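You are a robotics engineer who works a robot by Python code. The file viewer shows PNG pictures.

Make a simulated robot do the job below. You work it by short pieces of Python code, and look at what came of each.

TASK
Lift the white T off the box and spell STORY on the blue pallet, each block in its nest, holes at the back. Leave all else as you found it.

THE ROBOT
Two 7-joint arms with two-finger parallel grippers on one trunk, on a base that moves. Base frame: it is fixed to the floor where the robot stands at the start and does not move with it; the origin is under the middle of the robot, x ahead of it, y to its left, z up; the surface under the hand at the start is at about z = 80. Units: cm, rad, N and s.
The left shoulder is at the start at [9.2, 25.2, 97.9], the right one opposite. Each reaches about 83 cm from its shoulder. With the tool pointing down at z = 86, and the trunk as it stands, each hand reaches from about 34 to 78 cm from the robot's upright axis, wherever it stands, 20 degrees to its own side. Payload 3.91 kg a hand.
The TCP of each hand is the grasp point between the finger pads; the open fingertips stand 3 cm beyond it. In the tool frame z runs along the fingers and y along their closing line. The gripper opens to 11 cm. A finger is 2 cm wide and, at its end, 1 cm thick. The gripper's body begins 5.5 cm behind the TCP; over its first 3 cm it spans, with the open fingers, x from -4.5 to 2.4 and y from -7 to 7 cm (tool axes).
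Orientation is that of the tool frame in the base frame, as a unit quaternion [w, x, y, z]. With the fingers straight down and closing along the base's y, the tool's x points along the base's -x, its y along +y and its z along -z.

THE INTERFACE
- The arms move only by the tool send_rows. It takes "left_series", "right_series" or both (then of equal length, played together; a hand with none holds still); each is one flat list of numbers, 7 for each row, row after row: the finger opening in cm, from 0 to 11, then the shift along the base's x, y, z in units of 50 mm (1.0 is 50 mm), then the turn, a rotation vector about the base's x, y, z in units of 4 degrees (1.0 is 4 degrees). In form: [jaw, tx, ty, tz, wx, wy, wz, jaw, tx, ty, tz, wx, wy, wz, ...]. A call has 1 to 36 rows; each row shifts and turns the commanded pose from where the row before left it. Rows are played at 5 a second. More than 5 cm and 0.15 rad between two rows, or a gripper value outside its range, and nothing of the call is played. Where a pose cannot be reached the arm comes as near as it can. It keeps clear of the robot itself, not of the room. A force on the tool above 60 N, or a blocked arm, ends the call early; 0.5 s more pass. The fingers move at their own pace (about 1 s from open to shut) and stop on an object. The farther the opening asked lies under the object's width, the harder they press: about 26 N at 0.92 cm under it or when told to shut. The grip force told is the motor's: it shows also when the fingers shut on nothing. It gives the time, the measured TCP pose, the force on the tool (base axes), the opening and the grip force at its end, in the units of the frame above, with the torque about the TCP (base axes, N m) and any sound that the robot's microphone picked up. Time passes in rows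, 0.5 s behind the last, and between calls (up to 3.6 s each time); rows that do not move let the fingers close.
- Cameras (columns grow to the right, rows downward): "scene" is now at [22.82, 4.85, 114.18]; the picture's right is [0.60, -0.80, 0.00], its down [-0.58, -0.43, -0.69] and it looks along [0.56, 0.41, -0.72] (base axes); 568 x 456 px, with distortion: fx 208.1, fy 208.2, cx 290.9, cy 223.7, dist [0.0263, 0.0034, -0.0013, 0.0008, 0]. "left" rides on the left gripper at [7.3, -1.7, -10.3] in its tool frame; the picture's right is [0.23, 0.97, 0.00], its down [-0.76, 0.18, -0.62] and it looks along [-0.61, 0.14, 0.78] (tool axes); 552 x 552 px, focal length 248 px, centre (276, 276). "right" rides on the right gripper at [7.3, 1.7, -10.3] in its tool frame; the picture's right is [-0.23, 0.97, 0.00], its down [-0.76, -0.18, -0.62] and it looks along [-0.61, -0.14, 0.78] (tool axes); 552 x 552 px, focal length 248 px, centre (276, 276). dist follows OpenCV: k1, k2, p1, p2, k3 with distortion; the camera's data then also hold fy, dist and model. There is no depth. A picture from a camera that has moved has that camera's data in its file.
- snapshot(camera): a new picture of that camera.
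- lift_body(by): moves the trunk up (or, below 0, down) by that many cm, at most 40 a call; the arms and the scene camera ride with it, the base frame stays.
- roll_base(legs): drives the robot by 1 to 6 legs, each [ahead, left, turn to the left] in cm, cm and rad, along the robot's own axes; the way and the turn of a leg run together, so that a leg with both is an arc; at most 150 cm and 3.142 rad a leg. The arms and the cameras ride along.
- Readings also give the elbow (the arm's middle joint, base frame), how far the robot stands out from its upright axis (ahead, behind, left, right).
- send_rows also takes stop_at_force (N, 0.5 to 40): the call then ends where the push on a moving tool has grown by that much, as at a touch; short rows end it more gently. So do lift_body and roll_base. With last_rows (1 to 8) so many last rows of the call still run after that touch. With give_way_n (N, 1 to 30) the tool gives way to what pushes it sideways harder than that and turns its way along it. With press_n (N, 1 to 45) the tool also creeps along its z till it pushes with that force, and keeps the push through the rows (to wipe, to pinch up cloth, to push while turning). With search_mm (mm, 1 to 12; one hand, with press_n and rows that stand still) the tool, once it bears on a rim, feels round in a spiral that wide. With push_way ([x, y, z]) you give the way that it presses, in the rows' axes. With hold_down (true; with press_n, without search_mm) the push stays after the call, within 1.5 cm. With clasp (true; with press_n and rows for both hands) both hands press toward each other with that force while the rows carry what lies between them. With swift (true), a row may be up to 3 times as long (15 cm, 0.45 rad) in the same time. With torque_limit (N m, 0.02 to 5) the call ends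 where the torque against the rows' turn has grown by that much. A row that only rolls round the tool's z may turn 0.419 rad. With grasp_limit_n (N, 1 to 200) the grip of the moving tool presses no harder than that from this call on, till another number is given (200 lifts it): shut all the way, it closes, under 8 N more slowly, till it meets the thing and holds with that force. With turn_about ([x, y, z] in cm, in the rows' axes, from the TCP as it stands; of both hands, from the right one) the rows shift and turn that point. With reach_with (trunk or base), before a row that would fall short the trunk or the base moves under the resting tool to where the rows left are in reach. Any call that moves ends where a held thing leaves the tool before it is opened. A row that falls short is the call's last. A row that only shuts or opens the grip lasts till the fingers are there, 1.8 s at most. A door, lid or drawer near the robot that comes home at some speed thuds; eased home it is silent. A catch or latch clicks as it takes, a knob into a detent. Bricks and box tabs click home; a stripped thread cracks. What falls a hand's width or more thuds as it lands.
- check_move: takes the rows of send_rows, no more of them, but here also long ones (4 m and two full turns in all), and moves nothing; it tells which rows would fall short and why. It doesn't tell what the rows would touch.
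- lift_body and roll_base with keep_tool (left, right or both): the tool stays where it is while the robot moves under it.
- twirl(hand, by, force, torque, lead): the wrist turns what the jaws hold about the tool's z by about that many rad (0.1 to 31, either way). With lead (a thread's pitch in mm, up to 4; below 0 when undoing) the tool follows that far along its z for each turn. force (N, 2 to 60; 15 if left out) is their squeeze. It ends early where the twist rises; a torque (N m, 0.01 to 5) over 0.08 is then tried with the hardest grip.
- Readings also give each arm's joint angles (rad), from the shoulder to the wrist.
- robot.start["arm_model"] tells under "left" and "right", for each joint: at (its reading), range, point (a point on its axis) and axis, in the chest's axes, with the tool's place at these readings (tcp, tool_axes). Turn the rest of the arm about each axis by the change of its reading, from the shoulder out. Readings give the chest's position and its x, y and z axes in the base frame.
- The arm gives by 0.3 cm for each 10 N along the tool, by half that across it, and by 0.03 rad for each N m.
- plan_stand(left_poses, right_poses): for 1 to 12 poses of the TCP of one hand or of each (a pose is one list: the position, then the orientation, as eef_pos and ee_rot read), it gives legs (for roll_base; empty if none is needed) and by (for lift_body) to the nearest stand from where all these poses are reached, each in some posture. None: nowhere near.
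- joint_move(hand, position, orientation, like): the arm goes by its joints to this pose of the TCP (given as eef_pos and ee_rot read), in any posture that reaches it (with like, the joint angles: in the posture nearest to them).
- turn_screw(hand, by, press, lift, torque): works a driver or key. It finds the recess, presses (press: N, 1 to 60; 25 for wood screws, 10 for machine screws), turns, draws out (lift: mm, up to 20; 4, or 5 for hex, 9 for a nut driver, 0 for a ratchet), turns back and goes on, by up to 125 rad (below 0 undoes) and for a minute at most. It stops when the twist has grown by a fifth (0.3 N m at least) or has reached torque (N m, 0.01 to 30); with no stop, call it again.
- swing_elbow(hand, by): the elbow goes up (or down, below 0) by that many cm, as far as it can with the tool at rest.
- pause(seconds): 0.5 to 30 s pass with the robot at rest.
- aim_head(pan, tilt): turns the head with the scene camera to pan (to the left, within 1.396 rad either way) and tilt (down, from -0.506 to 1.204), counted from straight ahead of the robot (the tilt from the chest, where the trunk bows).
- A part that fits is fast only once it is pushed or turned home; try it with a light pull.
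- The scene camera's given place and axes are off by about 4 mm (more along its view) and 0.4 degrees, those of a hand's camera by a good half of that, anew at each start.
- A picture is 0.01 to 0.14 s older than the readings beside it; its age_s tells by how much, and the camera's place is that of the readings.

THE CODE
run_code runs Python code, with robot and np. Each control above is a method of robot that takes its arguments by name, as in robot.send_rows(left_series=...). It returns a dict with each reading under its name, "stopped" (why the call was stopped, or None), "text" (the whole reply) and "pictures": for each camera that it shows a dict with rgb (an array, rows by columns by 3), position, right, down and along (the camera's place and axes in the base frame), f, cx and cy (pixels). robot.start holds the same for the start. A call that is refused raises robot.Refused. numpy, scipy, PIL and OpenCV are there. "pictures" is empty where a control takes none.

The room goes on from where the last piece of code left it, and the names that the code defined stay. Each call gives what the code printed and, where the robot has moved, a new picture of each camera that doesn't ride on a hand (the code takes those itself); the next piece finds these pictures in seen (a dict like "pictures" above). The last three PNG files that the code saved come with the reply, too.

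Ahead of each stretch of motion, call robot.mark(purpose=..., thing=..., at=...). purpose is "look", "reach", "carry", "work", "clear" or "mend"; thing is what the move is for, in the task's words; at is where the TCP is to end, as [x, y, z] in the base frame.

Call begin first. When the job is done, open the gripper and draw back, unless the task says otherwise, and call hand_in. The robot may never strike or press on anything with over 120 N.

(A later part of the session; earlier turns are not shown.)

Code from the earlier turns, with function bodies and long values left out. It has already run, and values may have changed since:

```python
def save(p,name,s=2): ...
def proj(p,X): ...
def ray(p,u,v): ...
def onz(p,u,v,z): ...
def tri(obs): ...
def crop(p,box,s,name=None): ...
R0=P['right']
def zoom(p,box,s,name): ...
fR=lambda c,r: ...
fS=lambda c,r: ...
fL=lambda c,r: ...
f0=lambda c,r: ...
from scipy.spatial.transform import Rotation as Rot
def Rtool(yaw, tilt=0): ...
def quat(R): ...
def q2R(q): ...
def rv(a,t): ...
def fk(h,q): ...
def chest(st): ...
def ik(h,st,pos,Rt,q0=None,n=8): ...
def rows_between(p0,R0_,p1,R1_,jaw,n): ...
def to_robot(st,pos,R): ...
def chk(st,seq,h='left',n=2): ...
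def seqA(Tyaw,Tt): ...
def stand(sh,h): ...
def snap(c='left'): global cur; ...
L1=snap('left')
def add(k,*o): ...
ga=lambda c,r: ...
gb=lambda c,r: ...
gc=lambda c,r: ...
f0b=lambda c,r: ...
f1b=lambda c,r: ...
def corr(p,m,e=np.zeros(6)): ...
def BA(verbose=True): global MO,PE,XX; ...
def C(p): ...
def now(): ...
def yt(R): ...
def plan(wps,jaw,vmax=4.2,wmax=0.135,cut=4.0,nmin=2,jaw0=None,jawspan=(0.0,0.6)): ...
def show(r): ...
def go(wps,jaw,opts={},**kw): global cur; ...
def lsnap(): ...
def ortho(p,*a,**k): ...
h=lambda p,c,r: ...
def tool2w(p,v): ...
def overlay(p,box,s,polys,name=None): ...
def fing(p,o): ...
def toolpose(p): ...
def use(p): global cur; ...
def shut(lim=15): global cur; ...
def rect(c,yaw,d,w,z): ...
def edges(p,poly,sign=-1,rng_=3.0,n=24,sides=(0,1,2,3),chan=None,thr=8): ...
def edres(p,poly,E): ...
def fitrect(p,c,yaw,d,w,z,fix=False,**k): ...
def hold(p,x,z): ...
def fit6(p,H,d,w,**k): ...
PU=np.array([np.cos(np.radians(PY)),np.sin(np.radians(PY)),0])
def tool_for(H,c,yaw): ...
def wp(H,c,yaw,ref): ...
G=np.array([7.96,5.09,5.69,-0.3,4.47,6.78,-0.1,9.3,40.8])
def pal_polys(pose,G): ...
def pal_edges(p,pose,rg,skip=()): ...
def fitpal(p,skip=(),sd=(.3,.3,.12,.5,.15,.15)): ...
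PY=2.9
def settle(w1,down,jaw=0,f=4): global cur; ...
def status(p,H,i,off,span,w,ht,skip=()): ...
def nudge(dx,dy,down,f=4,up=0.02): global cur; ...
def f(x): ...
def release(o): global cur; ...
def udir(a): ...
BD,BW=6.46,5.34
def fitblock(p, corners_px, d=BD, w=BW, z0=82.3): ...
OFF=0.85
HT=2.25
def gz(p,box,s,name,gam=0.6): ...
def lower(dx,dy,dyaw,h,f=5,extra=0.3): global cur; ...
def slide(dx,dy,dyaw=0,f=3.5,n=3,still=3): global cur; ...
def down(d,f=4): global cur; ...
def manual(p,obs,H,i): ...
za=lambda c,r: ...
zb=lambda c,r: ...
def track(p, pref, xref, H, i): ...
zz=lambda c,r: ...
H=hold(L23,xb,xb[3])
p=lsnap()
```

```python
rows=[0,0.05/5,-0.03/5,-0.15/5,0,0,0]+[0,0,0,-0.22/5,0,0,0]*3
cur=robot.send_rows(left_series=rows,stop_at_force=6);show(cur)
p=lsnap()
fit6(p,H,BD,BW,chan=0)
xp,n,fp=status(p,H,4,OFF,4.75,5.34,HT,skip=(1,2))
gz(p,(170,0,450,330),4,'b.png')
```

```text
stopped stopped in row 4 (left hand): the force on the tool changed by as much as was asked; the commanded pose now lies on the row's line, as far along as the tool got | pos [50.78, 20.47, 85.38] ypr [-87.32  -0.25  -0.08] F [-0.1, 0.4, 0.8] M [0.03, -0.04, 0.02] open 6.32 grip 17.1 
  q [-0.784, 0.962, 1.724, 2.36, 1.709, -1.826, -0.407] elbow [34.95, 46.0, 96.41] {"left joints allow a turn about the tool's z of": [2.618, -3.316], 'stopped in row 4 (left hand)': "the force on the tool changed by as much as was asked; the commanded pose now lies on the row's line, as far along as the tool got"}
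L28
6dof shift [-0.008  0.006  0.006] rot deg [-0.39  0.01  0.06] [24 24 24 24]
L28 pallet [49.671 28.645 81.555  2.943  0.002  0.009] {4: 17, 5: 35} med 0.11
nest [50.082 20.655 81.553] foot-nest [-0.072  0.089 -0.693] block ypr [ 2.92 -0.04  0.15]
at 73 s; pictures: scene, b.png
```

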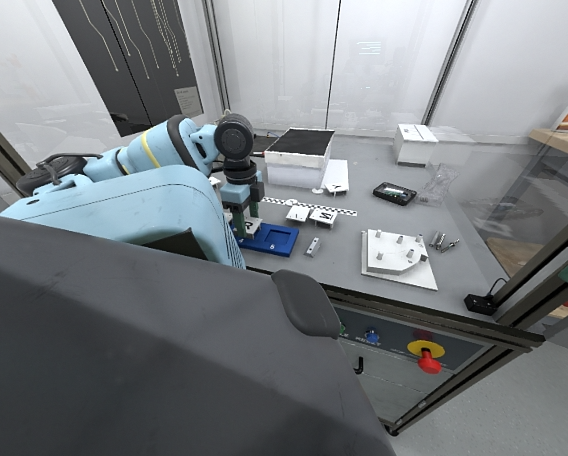

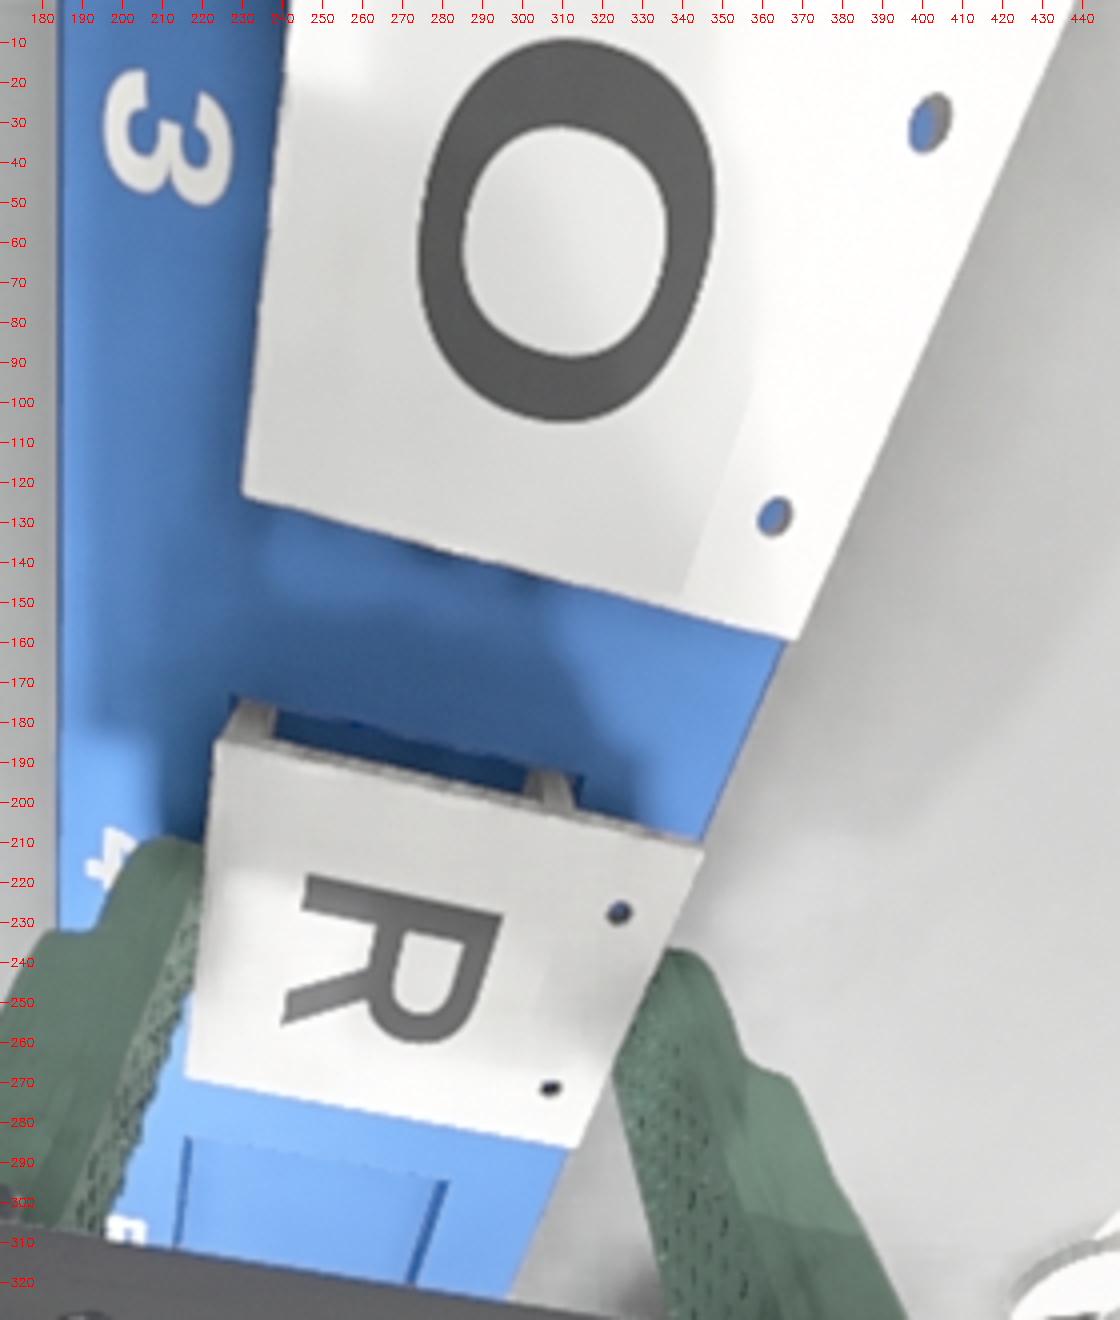

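```python
bx=[onz(C(L2),u/2,v/2,91.95) for u,v in [(610,640),(1058,211),(192,343)]];print(np.round(bx,2))
t,R=toolpose(L2);q=C(L2)
for u,v,z in [(150,585,-5.5),(932,701,-5.5),(22,718,-7.5),(1022,836,-7.5)]:
    o=R.T@(q['position']-t);d_=R.T@ray(q,u/2,v/2);print((o+d_*(z-o[2])/d_[2]).round(2))
for tilt in (0,-7):
    c=np.array([80.3,3.1,82.3])-1.2*udir(121.8);Rt=Rtool(-58.2,tilt);g=c-2.05*Rt[:,2]
    e=(bx[1]-bx[0])[:2];e/=np.linalg.norm(e);nn=np.array([e[1],-e[0]])
    print(tilt,g.round(2),[( (g+Rt@v).round(1), round(float(((g+Rt@v)-bx[0])[:2]@nn),2)) for v in ([2.4,7,-5.5],[2.4,2,-5.5],[7.3,-1.7,-10.3])])
t,_=now()
pre=g-4.0*Rt[:,2]
wps=[(t+[0.3,-0.2,4.2],-86,0),([72,2.5,89.3],-63,-5),(pre,-58.2,-7)]
print(robot.check_move(left_series=plan(wps+[(g,-58.2,-7)],7.4,cut=2.5))['text'])
rows=[];p_,R_=now()
for w_ in wps+[(g,-58.2,-7),(pre,-58.2,-7),([70,4,89],-80,-7),([49.9,12.7,89.3],-177,-7),([49.9,12.7,85],-177,-7)]:
    R1=Rtool(w_[1],w_[2]);rows+=rows_between(p_,R_,w_[0],R1,7,2);p_,R_=np.array(w_[0]),R1
print(robot.check_move(left_series=rows)['text'])
```

```text
[[ 80.4    7.95  91.95]
 [103.33   9.28  91.95]
 [ 78.89  28.22  91.95]]
[ 1.91 -5.7  -5.5 ]
[ 2.08  5.8  -5.5 ]
[ 2.03 -5.63 -7.5 ]
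[ 2.05  5.77 -7.5 ]
0 [80.93  2.08 84.35] [(array([85.6,  7.8, 89.8]), 0.45), (array([81.4,  5.2, 89.8]), 2.83), (array([75.6,  7.4, 94.6]), 0.29)]
-7 [81.06  1.87 84.33] [(array([86.1,  7. , 90.1]), 1.27), (array([81.9,  4.4, 90.1]), 3.65), (array([76.5,  6.1, 95.4]), 1.66)]
every row is in reach
every row is in reach
at 73 s; pictures: scene
```

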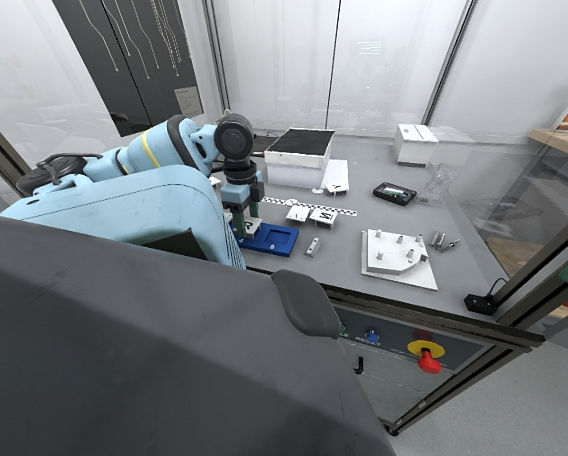

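```python
robot.mark(purpose="clear",thing="block R in nest 4",at=list(map(float,wps[0][0])))
release(7.6)
robot.mark(purpose="reach",thing="block Y",at=list(map(float,g)))
go(wps,7.6,cut=2.2)
p=lsnap();save(p,'a.png',2);zoom(p,(200,150,360,310),6,'b.png')
```

```text
stopped None | pos [50.77, 20.47, 85.37] ypr [-87.32  -0.25  -0.08] F [0.5, 0.0, 0.1] M [-0.01, -0.05, 0.01] open 7.61 grip 0.0 
  q [-0.784, 0.962, 1.724, 2.36, 1.709, -1.826, -0.407] elbow [34.95, 46.0, 96.41] {'left_mean force': [0.15, -0.31, 0.02], 'right_mean force': [-0.14, -0.24, 0.26], "left joints allow a turn about the tool's z of": [2.618, -3.316]}
12 rows stopped None | pos [81.3, 1.59, 88.05] ypr [-58.39  -6.86  -0.42] F [0.1, 0.4, 0.6] M [-0.03, 0.01, 0.03] open 7.61 grip 0.0 
  q [-0.735, 2.204, 1.513, 0.56, 1.497, -1.831, -0.482] elbow [55.01, 12.94, 102.5] {"left joints allow a turn about the tool's z of": [2.443, -3.491]}
L29
at 76 s; pictures: scene, a.png, b.png
```

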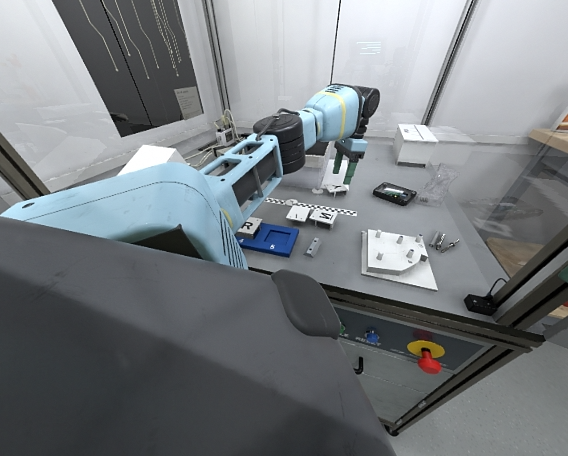

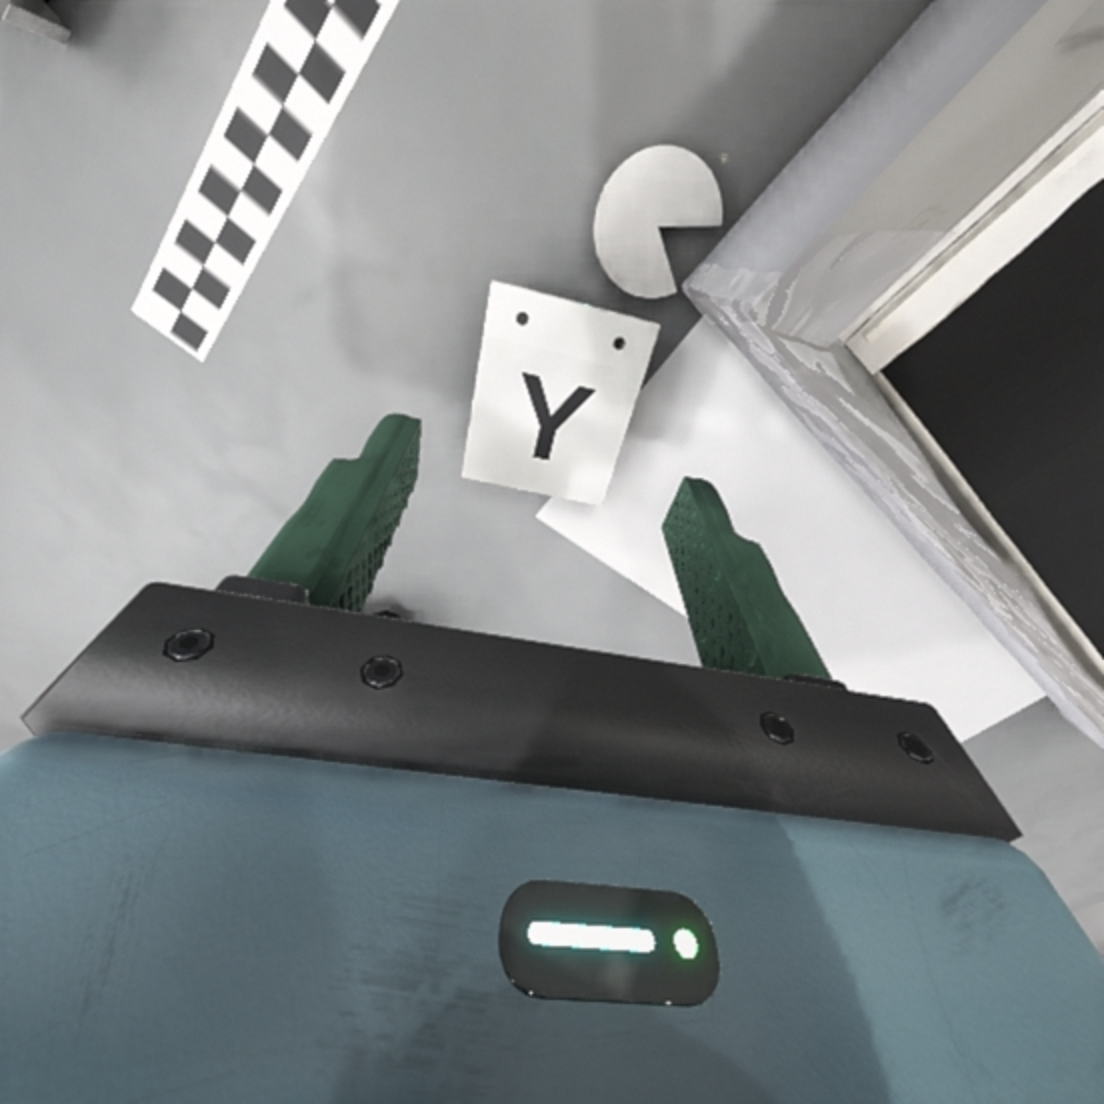

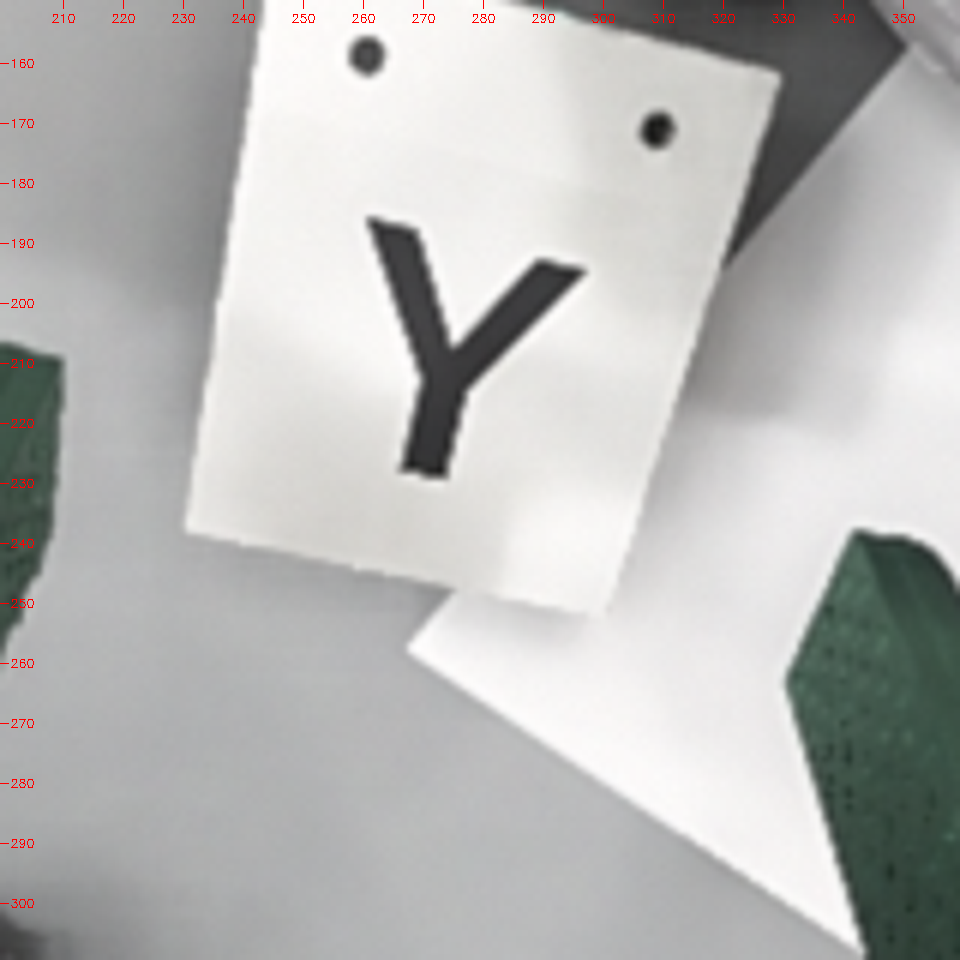

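```python
xy=fitblock(L29,[(462/2,477/2),(601/2,505/2),(660/2,324/2),(492/2,281/2)])
print('box corner',onz(C(L29),843/2,343/2,91.95).round(2),C(L29)['position'].round(2))
use(L29)
Rt=Rtool(xy[2]-180,-7);g=np.r_[xy[:2],xy[3]]-1.1*udir(xy[2])-2.05*Rt[:,2];print(g)
if abs(xy[3]-82.3)<0.3 and go([(g,xy[2]-180,-7)],6.8,vmax=2.0): shut(20)
p=lsnap();save(p,'a.png',2);zoom(p,(200,145,360,305),7,'b.png')
```

```text
L29 block [ 80.299   3.066 121.645  82.29 ] [23 24 24 24] 0.1
box corner [80.42  8.18 91.95] [76.74  6.1  99.06]
tool by picture [81.27  1.8  88.05] [-58.16  -6.74  -0.31]
[81.00726665  1.91639169 84.32450638]
4 rows stopped None | pos [81.13, 1.66, 84.41] ypr [-58.66  -6.74   0.29] F [0.2, -0.4, -0.7] M [-0.02, 0.03, -0.01] open 6.73 grip 0.1 
  q [-0.801, 2.152, 1.508, 0.668, 1.525, -1.759, -0.431] elbow [55.16, 14.84, 100.7] {"left joints allow a turn about the tool's z of": [2.443, -3.316]}
stopped None | pos [81.12, 1.69, 84.41] ypr [-58.66  -6.74   0.29] F [0.5, 0.1, 1.1] M [0.0, 0.01, 0.03] open 5.25 grip 17.6 
  q [-0.801, 2.152, 1.508, 0.668, 1.525, -1.759, -0.431] elbow [55.16, 14.84, 100.7] {'left_mean force': [-0.13, -0.18, 0.13], 'right_mean force': [0.19, 0.25, -0.01], "left joints allow a turn about the tool's z of": [2.443, -3.316]}
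L30
at 78 s; pictures: scene, a.png, b.png
```

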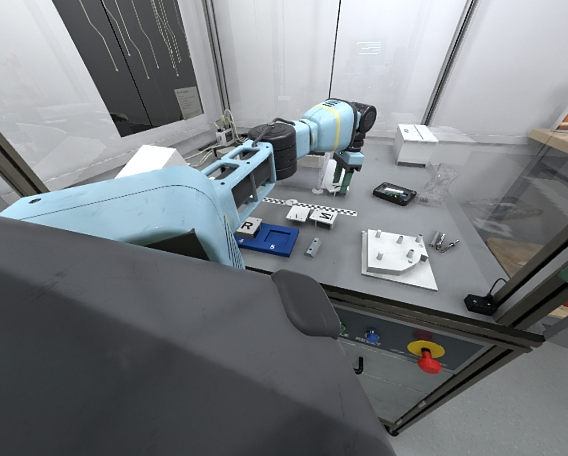

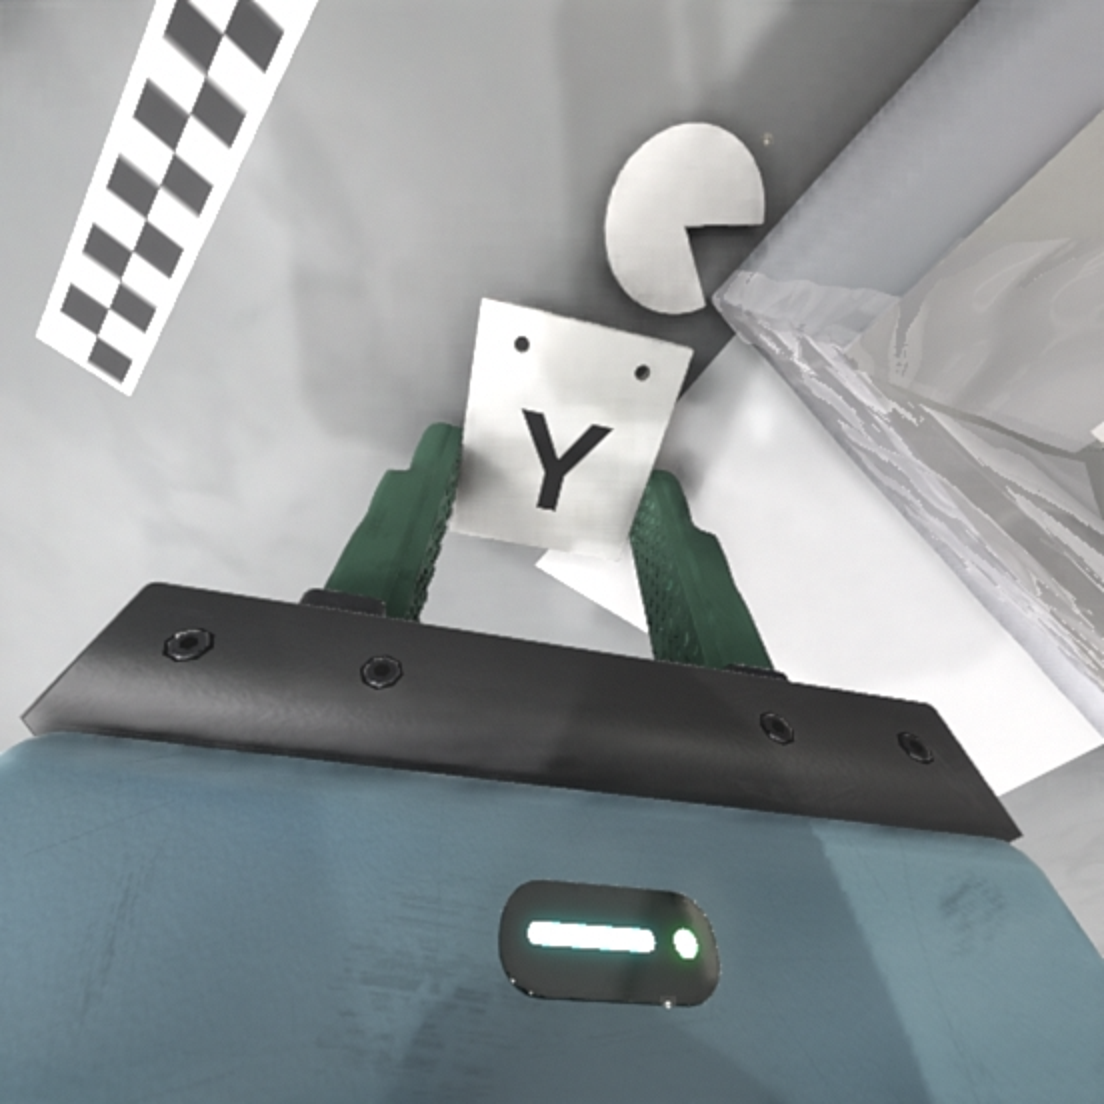

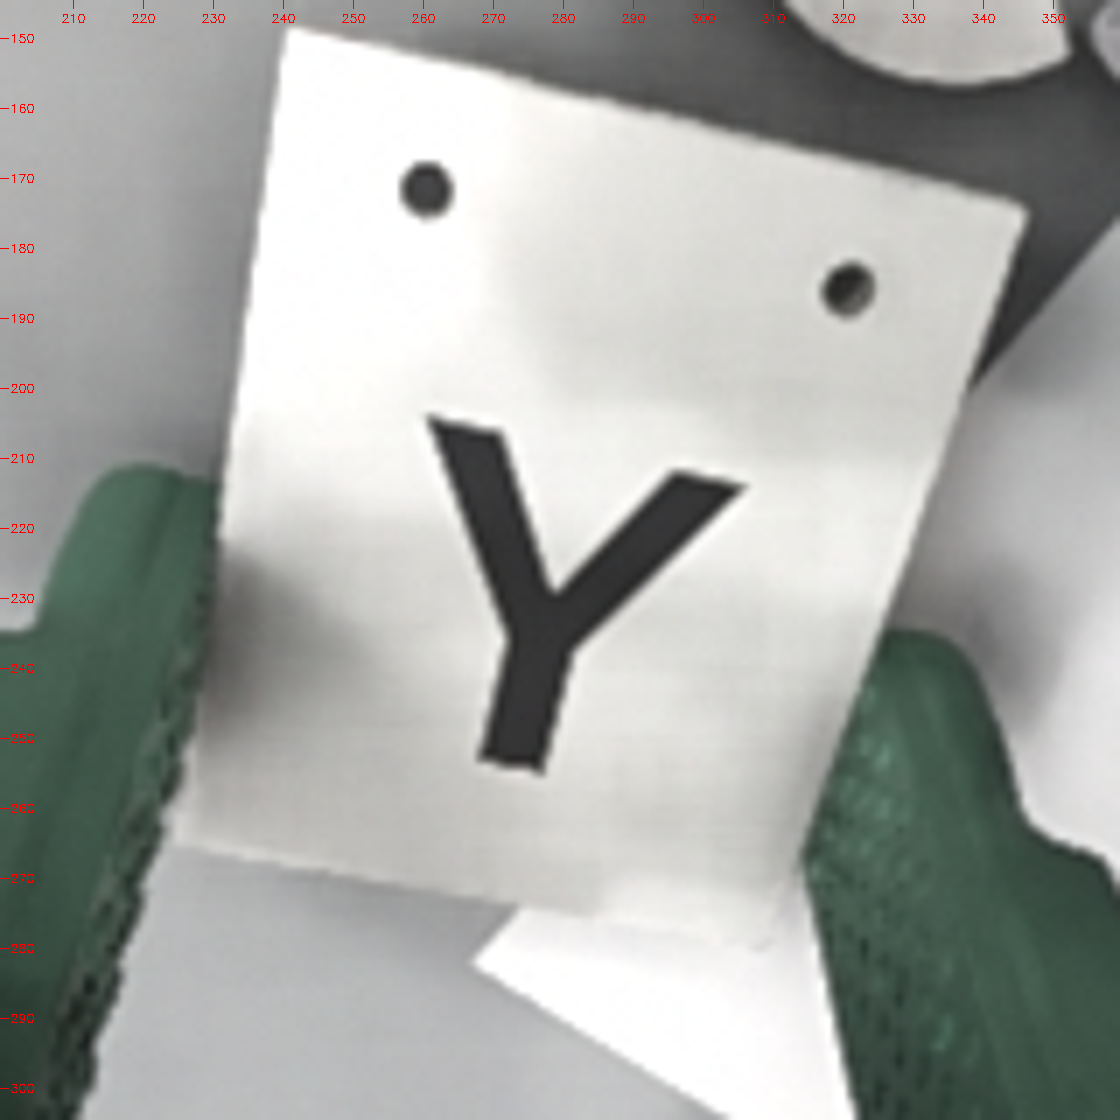

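```python
zz=lambda c,r:(200+c/7,145+r/7)
xb=fitblock(L30,[zz(172,843),zz(762,950),zz(1031,212),zz(286,27)])
H=hold(L30,xb,xb[3]);print(H[0]);fit6(L30,H,BD,BW,chan=0)
PAL=np.array([49.70,28.66,81.55,2.92,0,0])
n5=pal_polys(PAL,G)[4].mean(0)
w=wp(H,n5+OFF*PU+[0,0,HT+0.6],PY,-177);print(w)
robot.mark(purpose="carry",thing="block Y to nest 5 of the blue pallet",at=list(map(float,w[0]-[0,0,1.3])))
use(L30);t,_=now()
go([(t+[-0.4,-0.8,4.3],-58.5,-7),([71,3.2,89.3],-88,-7),(np.r_[w[0][:2],89.3],*w[1:]),w],0,cut=2.2,wmax=0.145)
p=lsnap();save(p,'a.png',2)
fit6(p,H,BD,BW,chan=0)
```

```text
L30 block [ 80.299   3.09  121.894  82.415] [14 24 24 24] 0.11
[1.23092677 0.0044455  2.23982474]
6dof shift [ 0.008  0.006 -0.018] rot deg [ 1.31 -0.14 -0.12] [14 23 24 23]
(array([49.88349228, 12.67866225, 86.4828435 ]), np.float64(-177.57017386193573), np.float64(-6.623385015228326), np.float64(0.3008871741686528))
tool by picture [81.06  1.82 84.5 ] [-58.58  -6.62   0.3 ]
18 rows stopped None | pos [49.71, 12.58, 86.6] ypr [-177.57   -6.88    0.26] F [-0.5, 0.5, 1.3] M [0.02, -0.01, 0.0] open 5.21 grip 17.3 
  q [-0.553, 1.213, 1.581, 2.477, 1.656, -1.887, -1.632] elbow [43.0, 41.14, 94.95] {"left joints allow a turn about the tool's z of": [1.396, -4.538]}
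L31
6dof shift [ 0.031 -0.005 -0.063] rot deg [ 0.84  0.61 -0.47] [23 24 24 24]
at 82 s; pictures: scene, a.png
```

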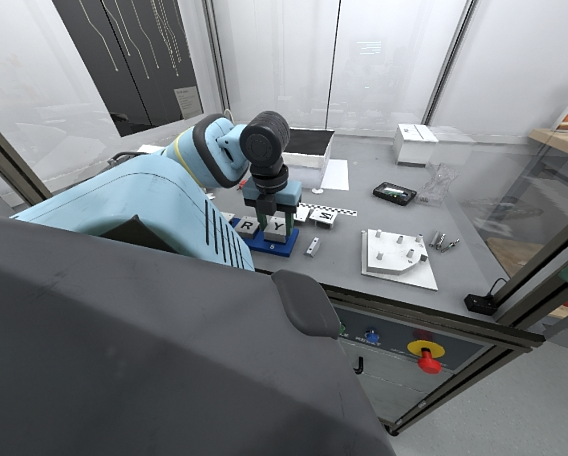

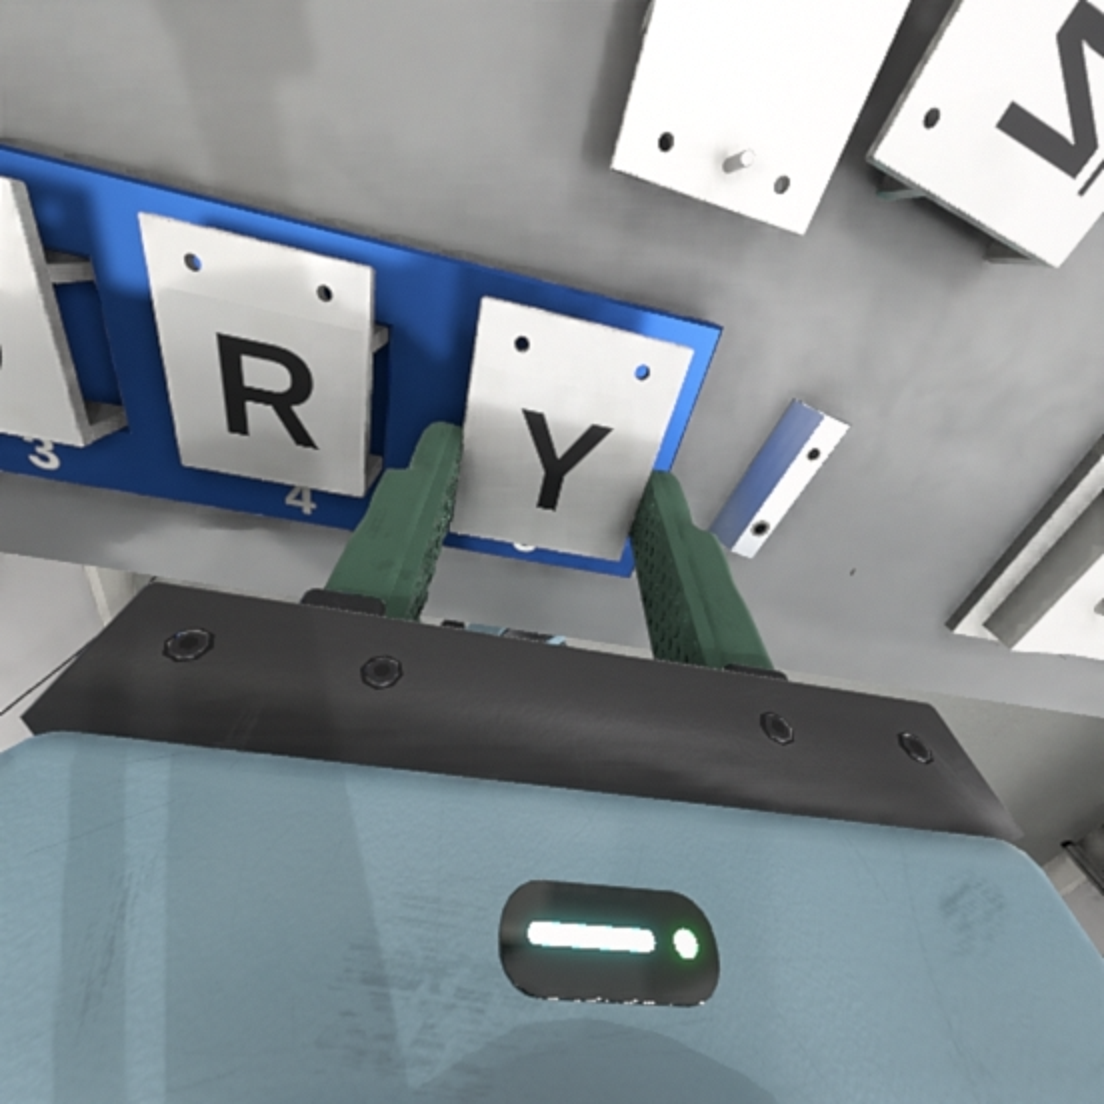

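```python
gz(L31,(0,100,220,270),7,'a.png',0.5);gz(L31,(210,130,380,300),7,'b.png')
print('blank block',onz(C(L31),611/2,168/2,82.3).round(2),onz(C(L31),804/2,235/2,82.3).round(2),XX['I2'].round(2),XX['I1'].round(2),'N',onz(C(L31),872/2,158/2,82.3).round(2),XX['N2'].round(2))
# outline corners in the pallet's frame from earlier close views
for q,obs in [(L1,[gb(420,662),gb(177,398)]),(R0,[fR(679,611),fR(571,157)])]:
    xq=fitpal(q,skip=(1,2,3));Rp=Rot.from_euler('ZYX',xq[3:],degrees=True).as_matrix()
    print([(Rp.T@(onz(C(q),*o[1:],xq[2]-0.05)-xq[:3])).round(2) for o in obs])
S4=snap('scene');S4['name']='S4';S4['cam']='scene';zoom(S4,(220,195,340,270),10,'c.png')
```

```text
blank block [57.73 13.31 82.3 ] [57.78  7.97 82.3 ] [57.88 13.23 82.18] [57.9   7.85 82.27] N [59.66  7.18 82.3 ] [59.67  7.15 82.42]
L1 pallet [49.73  28.713 81.535  2.884  0.004 -0.039] {4: 78, 5: 96} med 0.11
[array([  4.54, -20.34,  -0.06]), array([ -4.79, -20.35,  -0.06])]
R0 pallet [49.703 28.671 81.568  2.821 -0.014 -0.038] {4: 96, 5: 96} med 0.1
[array([  4.54, -20.32,  -0.06]), array([ -4.71, -20.35,  -0.06])]
at 82 s; pictures: a.png, b.png, c.png
```

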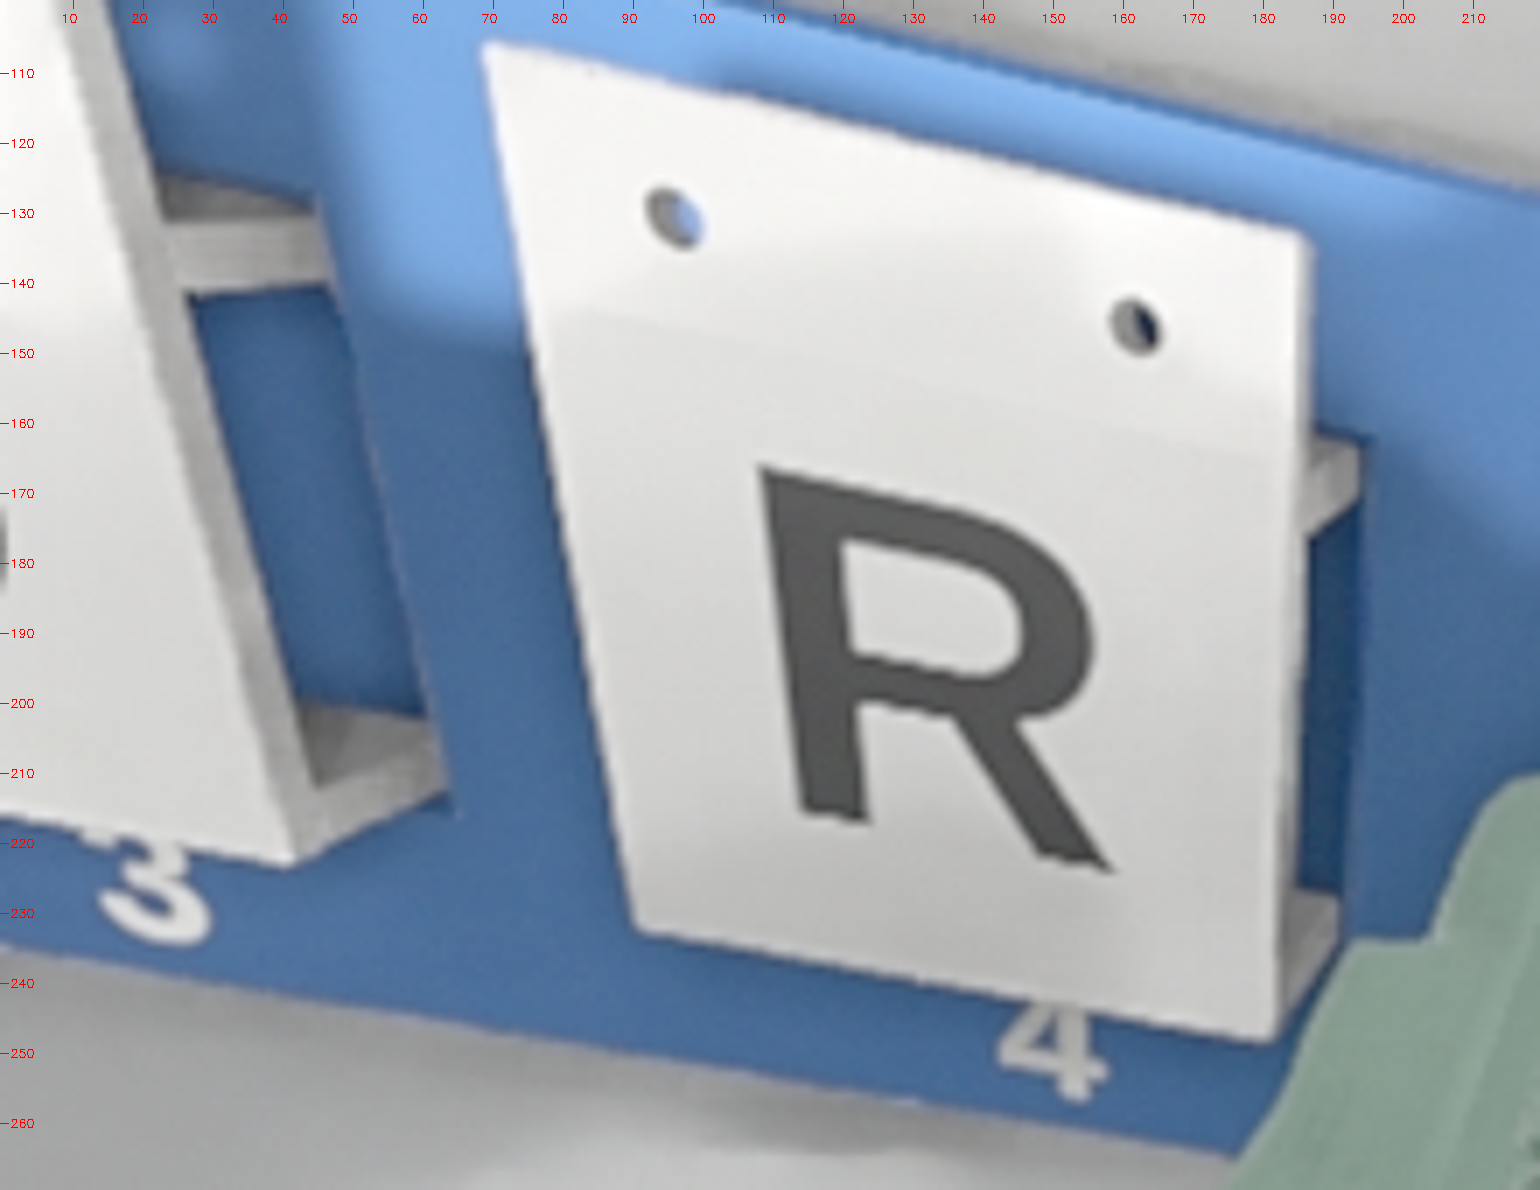

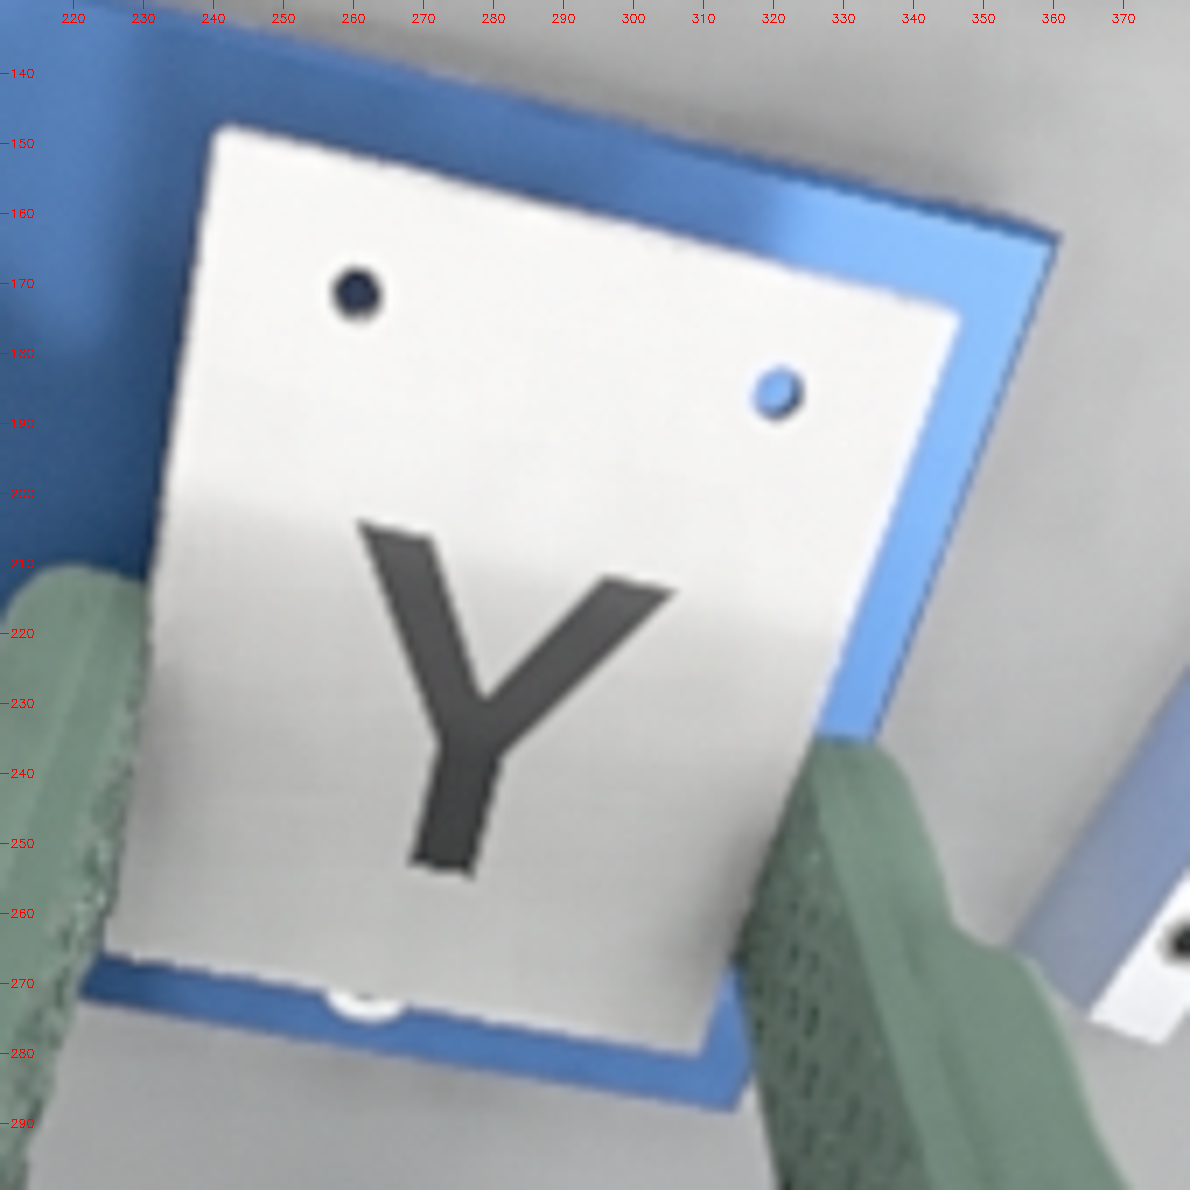

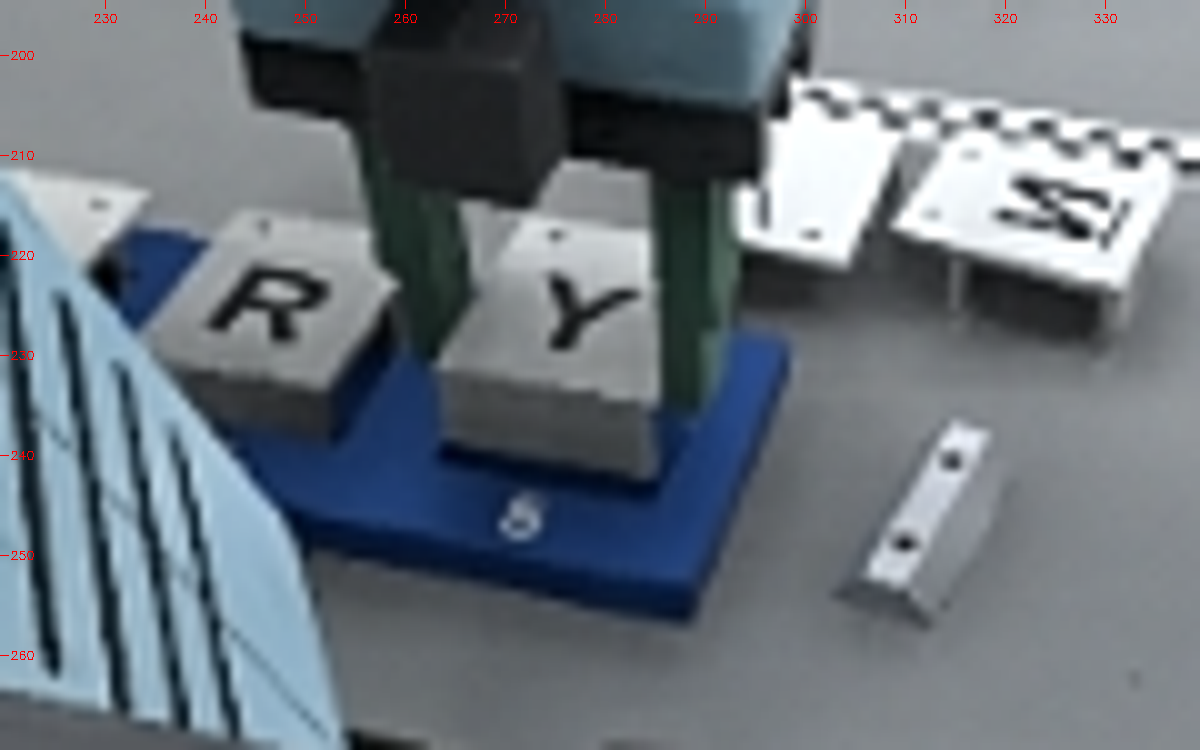

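```python
zb=lambda c,r:np.array([210+c/7,130+r/7])
xb=fitblock(L31,[zb(102,952),zb(699,1057),zb(962,316),zb(216,122)]);H=hold(L31,xb,xb[3]);print(H[0]);fit6(L31,H,BD,BW,chan=0)
G[6:]=[-0.09,9.22,40.58]
xp,d=manual(L31,[(3,'BR',za(322,202)),(3,'FR',za(460,818)),(4,'BR',za(1380,436)),(6,'FR',zb(737,1112)),(6,'BR',zb(1058,244))],H,5)
```

```text
L31 block [47.343 12.452  1.185 82.612] [0 8 4 7] 0.43
[-2.8881049   0.20376193  3.58919882]
6dof shift [ 0.812 -0.186 -1.48 ] rot deg [-5.54  0.29  1.45] [ 0 14  3 15]
L31 [49.569 28.816 81.598  2.918  0.03  -0.045] [-0.  -0.5  0.2  0.2  0.1  0.8 -0.3  0.   0.1 -0.4]
foot-nest [-3.89  -0.402 -1.249] block ypr [1.19 0.   0.  ]
at 82 s; pictures: none, as the robot has not moved
```

```python
xb=fitblock(L31,[zb(102,952),zb(699,1057),zb(962,316),zb(216,122)],z0=84.5);H=hold(L31,xb,xb[3]);print(H[0]);fit6(L31,H,BD,BW,chan=0)
xp,d=manual(L31,[(3,'BR',za(322,202)),(3,'FR',za(460,818)),(4,'BR',za(1380,436)),(6,'FR',zb(737,1112)),(6,'BR',zb(1058,244))],H,5)
print(toolpose(L31)[0])
```

```text
L31 block [51.281 12.825  2.684 84.5  ] [23 24 24 24] 0.2
[1.25817603 0.00300756 2.18208813]
6dof shift [ 0.003 -0.003 -0.006] rot deg [ 0.83  0.43 -0.27] [23 24 24 24]
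L31 [49.569 28.816 81.598  2.918  0.03  -0.045] [-0.  -0.5  0.2  0.2  0.1  0.8 -0.3  0.   0.1 -0.4]
foot-nest [ 0.048 -0.051  0.639] block ypr [2.68 0.   0.  ]
[49.77305103 12.77628244 86.5176201 ]
at 82 s; pictures: none, as the robot has not moved
```

```python
lower(-0.02,0.04,0.25,0.64,f=5)
p=lsnap()
fit6(p,H,BD,BW,chan=0);print(toolpose(p)[0])
gz(p,(0,100,220,270),7,'a.png',0.5);gz(p,(210,130,380,300),7,'b.png')
```

```text
stopped stopped in row 7 (left hand): the force on the tool changed by as much as was asked; the commanded pose now lies on the row's line, as far along as the tool got | pos [49.91, 12.48, 85.26] ypr [-177.57   -6.76    0.26] F [-2.9, -1.4, -0.6] M [-0.02, 0.13, 0.07] open 5.21 grip 17.2 
  q [-0.613, 1.199, 1.592, 2.482, 1.632, -1.84, -1.641] elbow [42.52, 41.46, 94.96] {"left joints allow a turn about the tool's z of": [1.222, -4.538], 'stopped in row 7 (left hand)': "the force on the tool changed by as much as was asked; the commanded pose now lies on the row's line, as far along as the tool got"}
L32
6dof shift [-0.002 -0.002 -0.008] rot deg [ 0.87  0.4  -0.25] [24 24 24 23]
[49.7172457  12.64716474 85.22397608]
at 84 s; pictures: scene, a.png, b.png
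```

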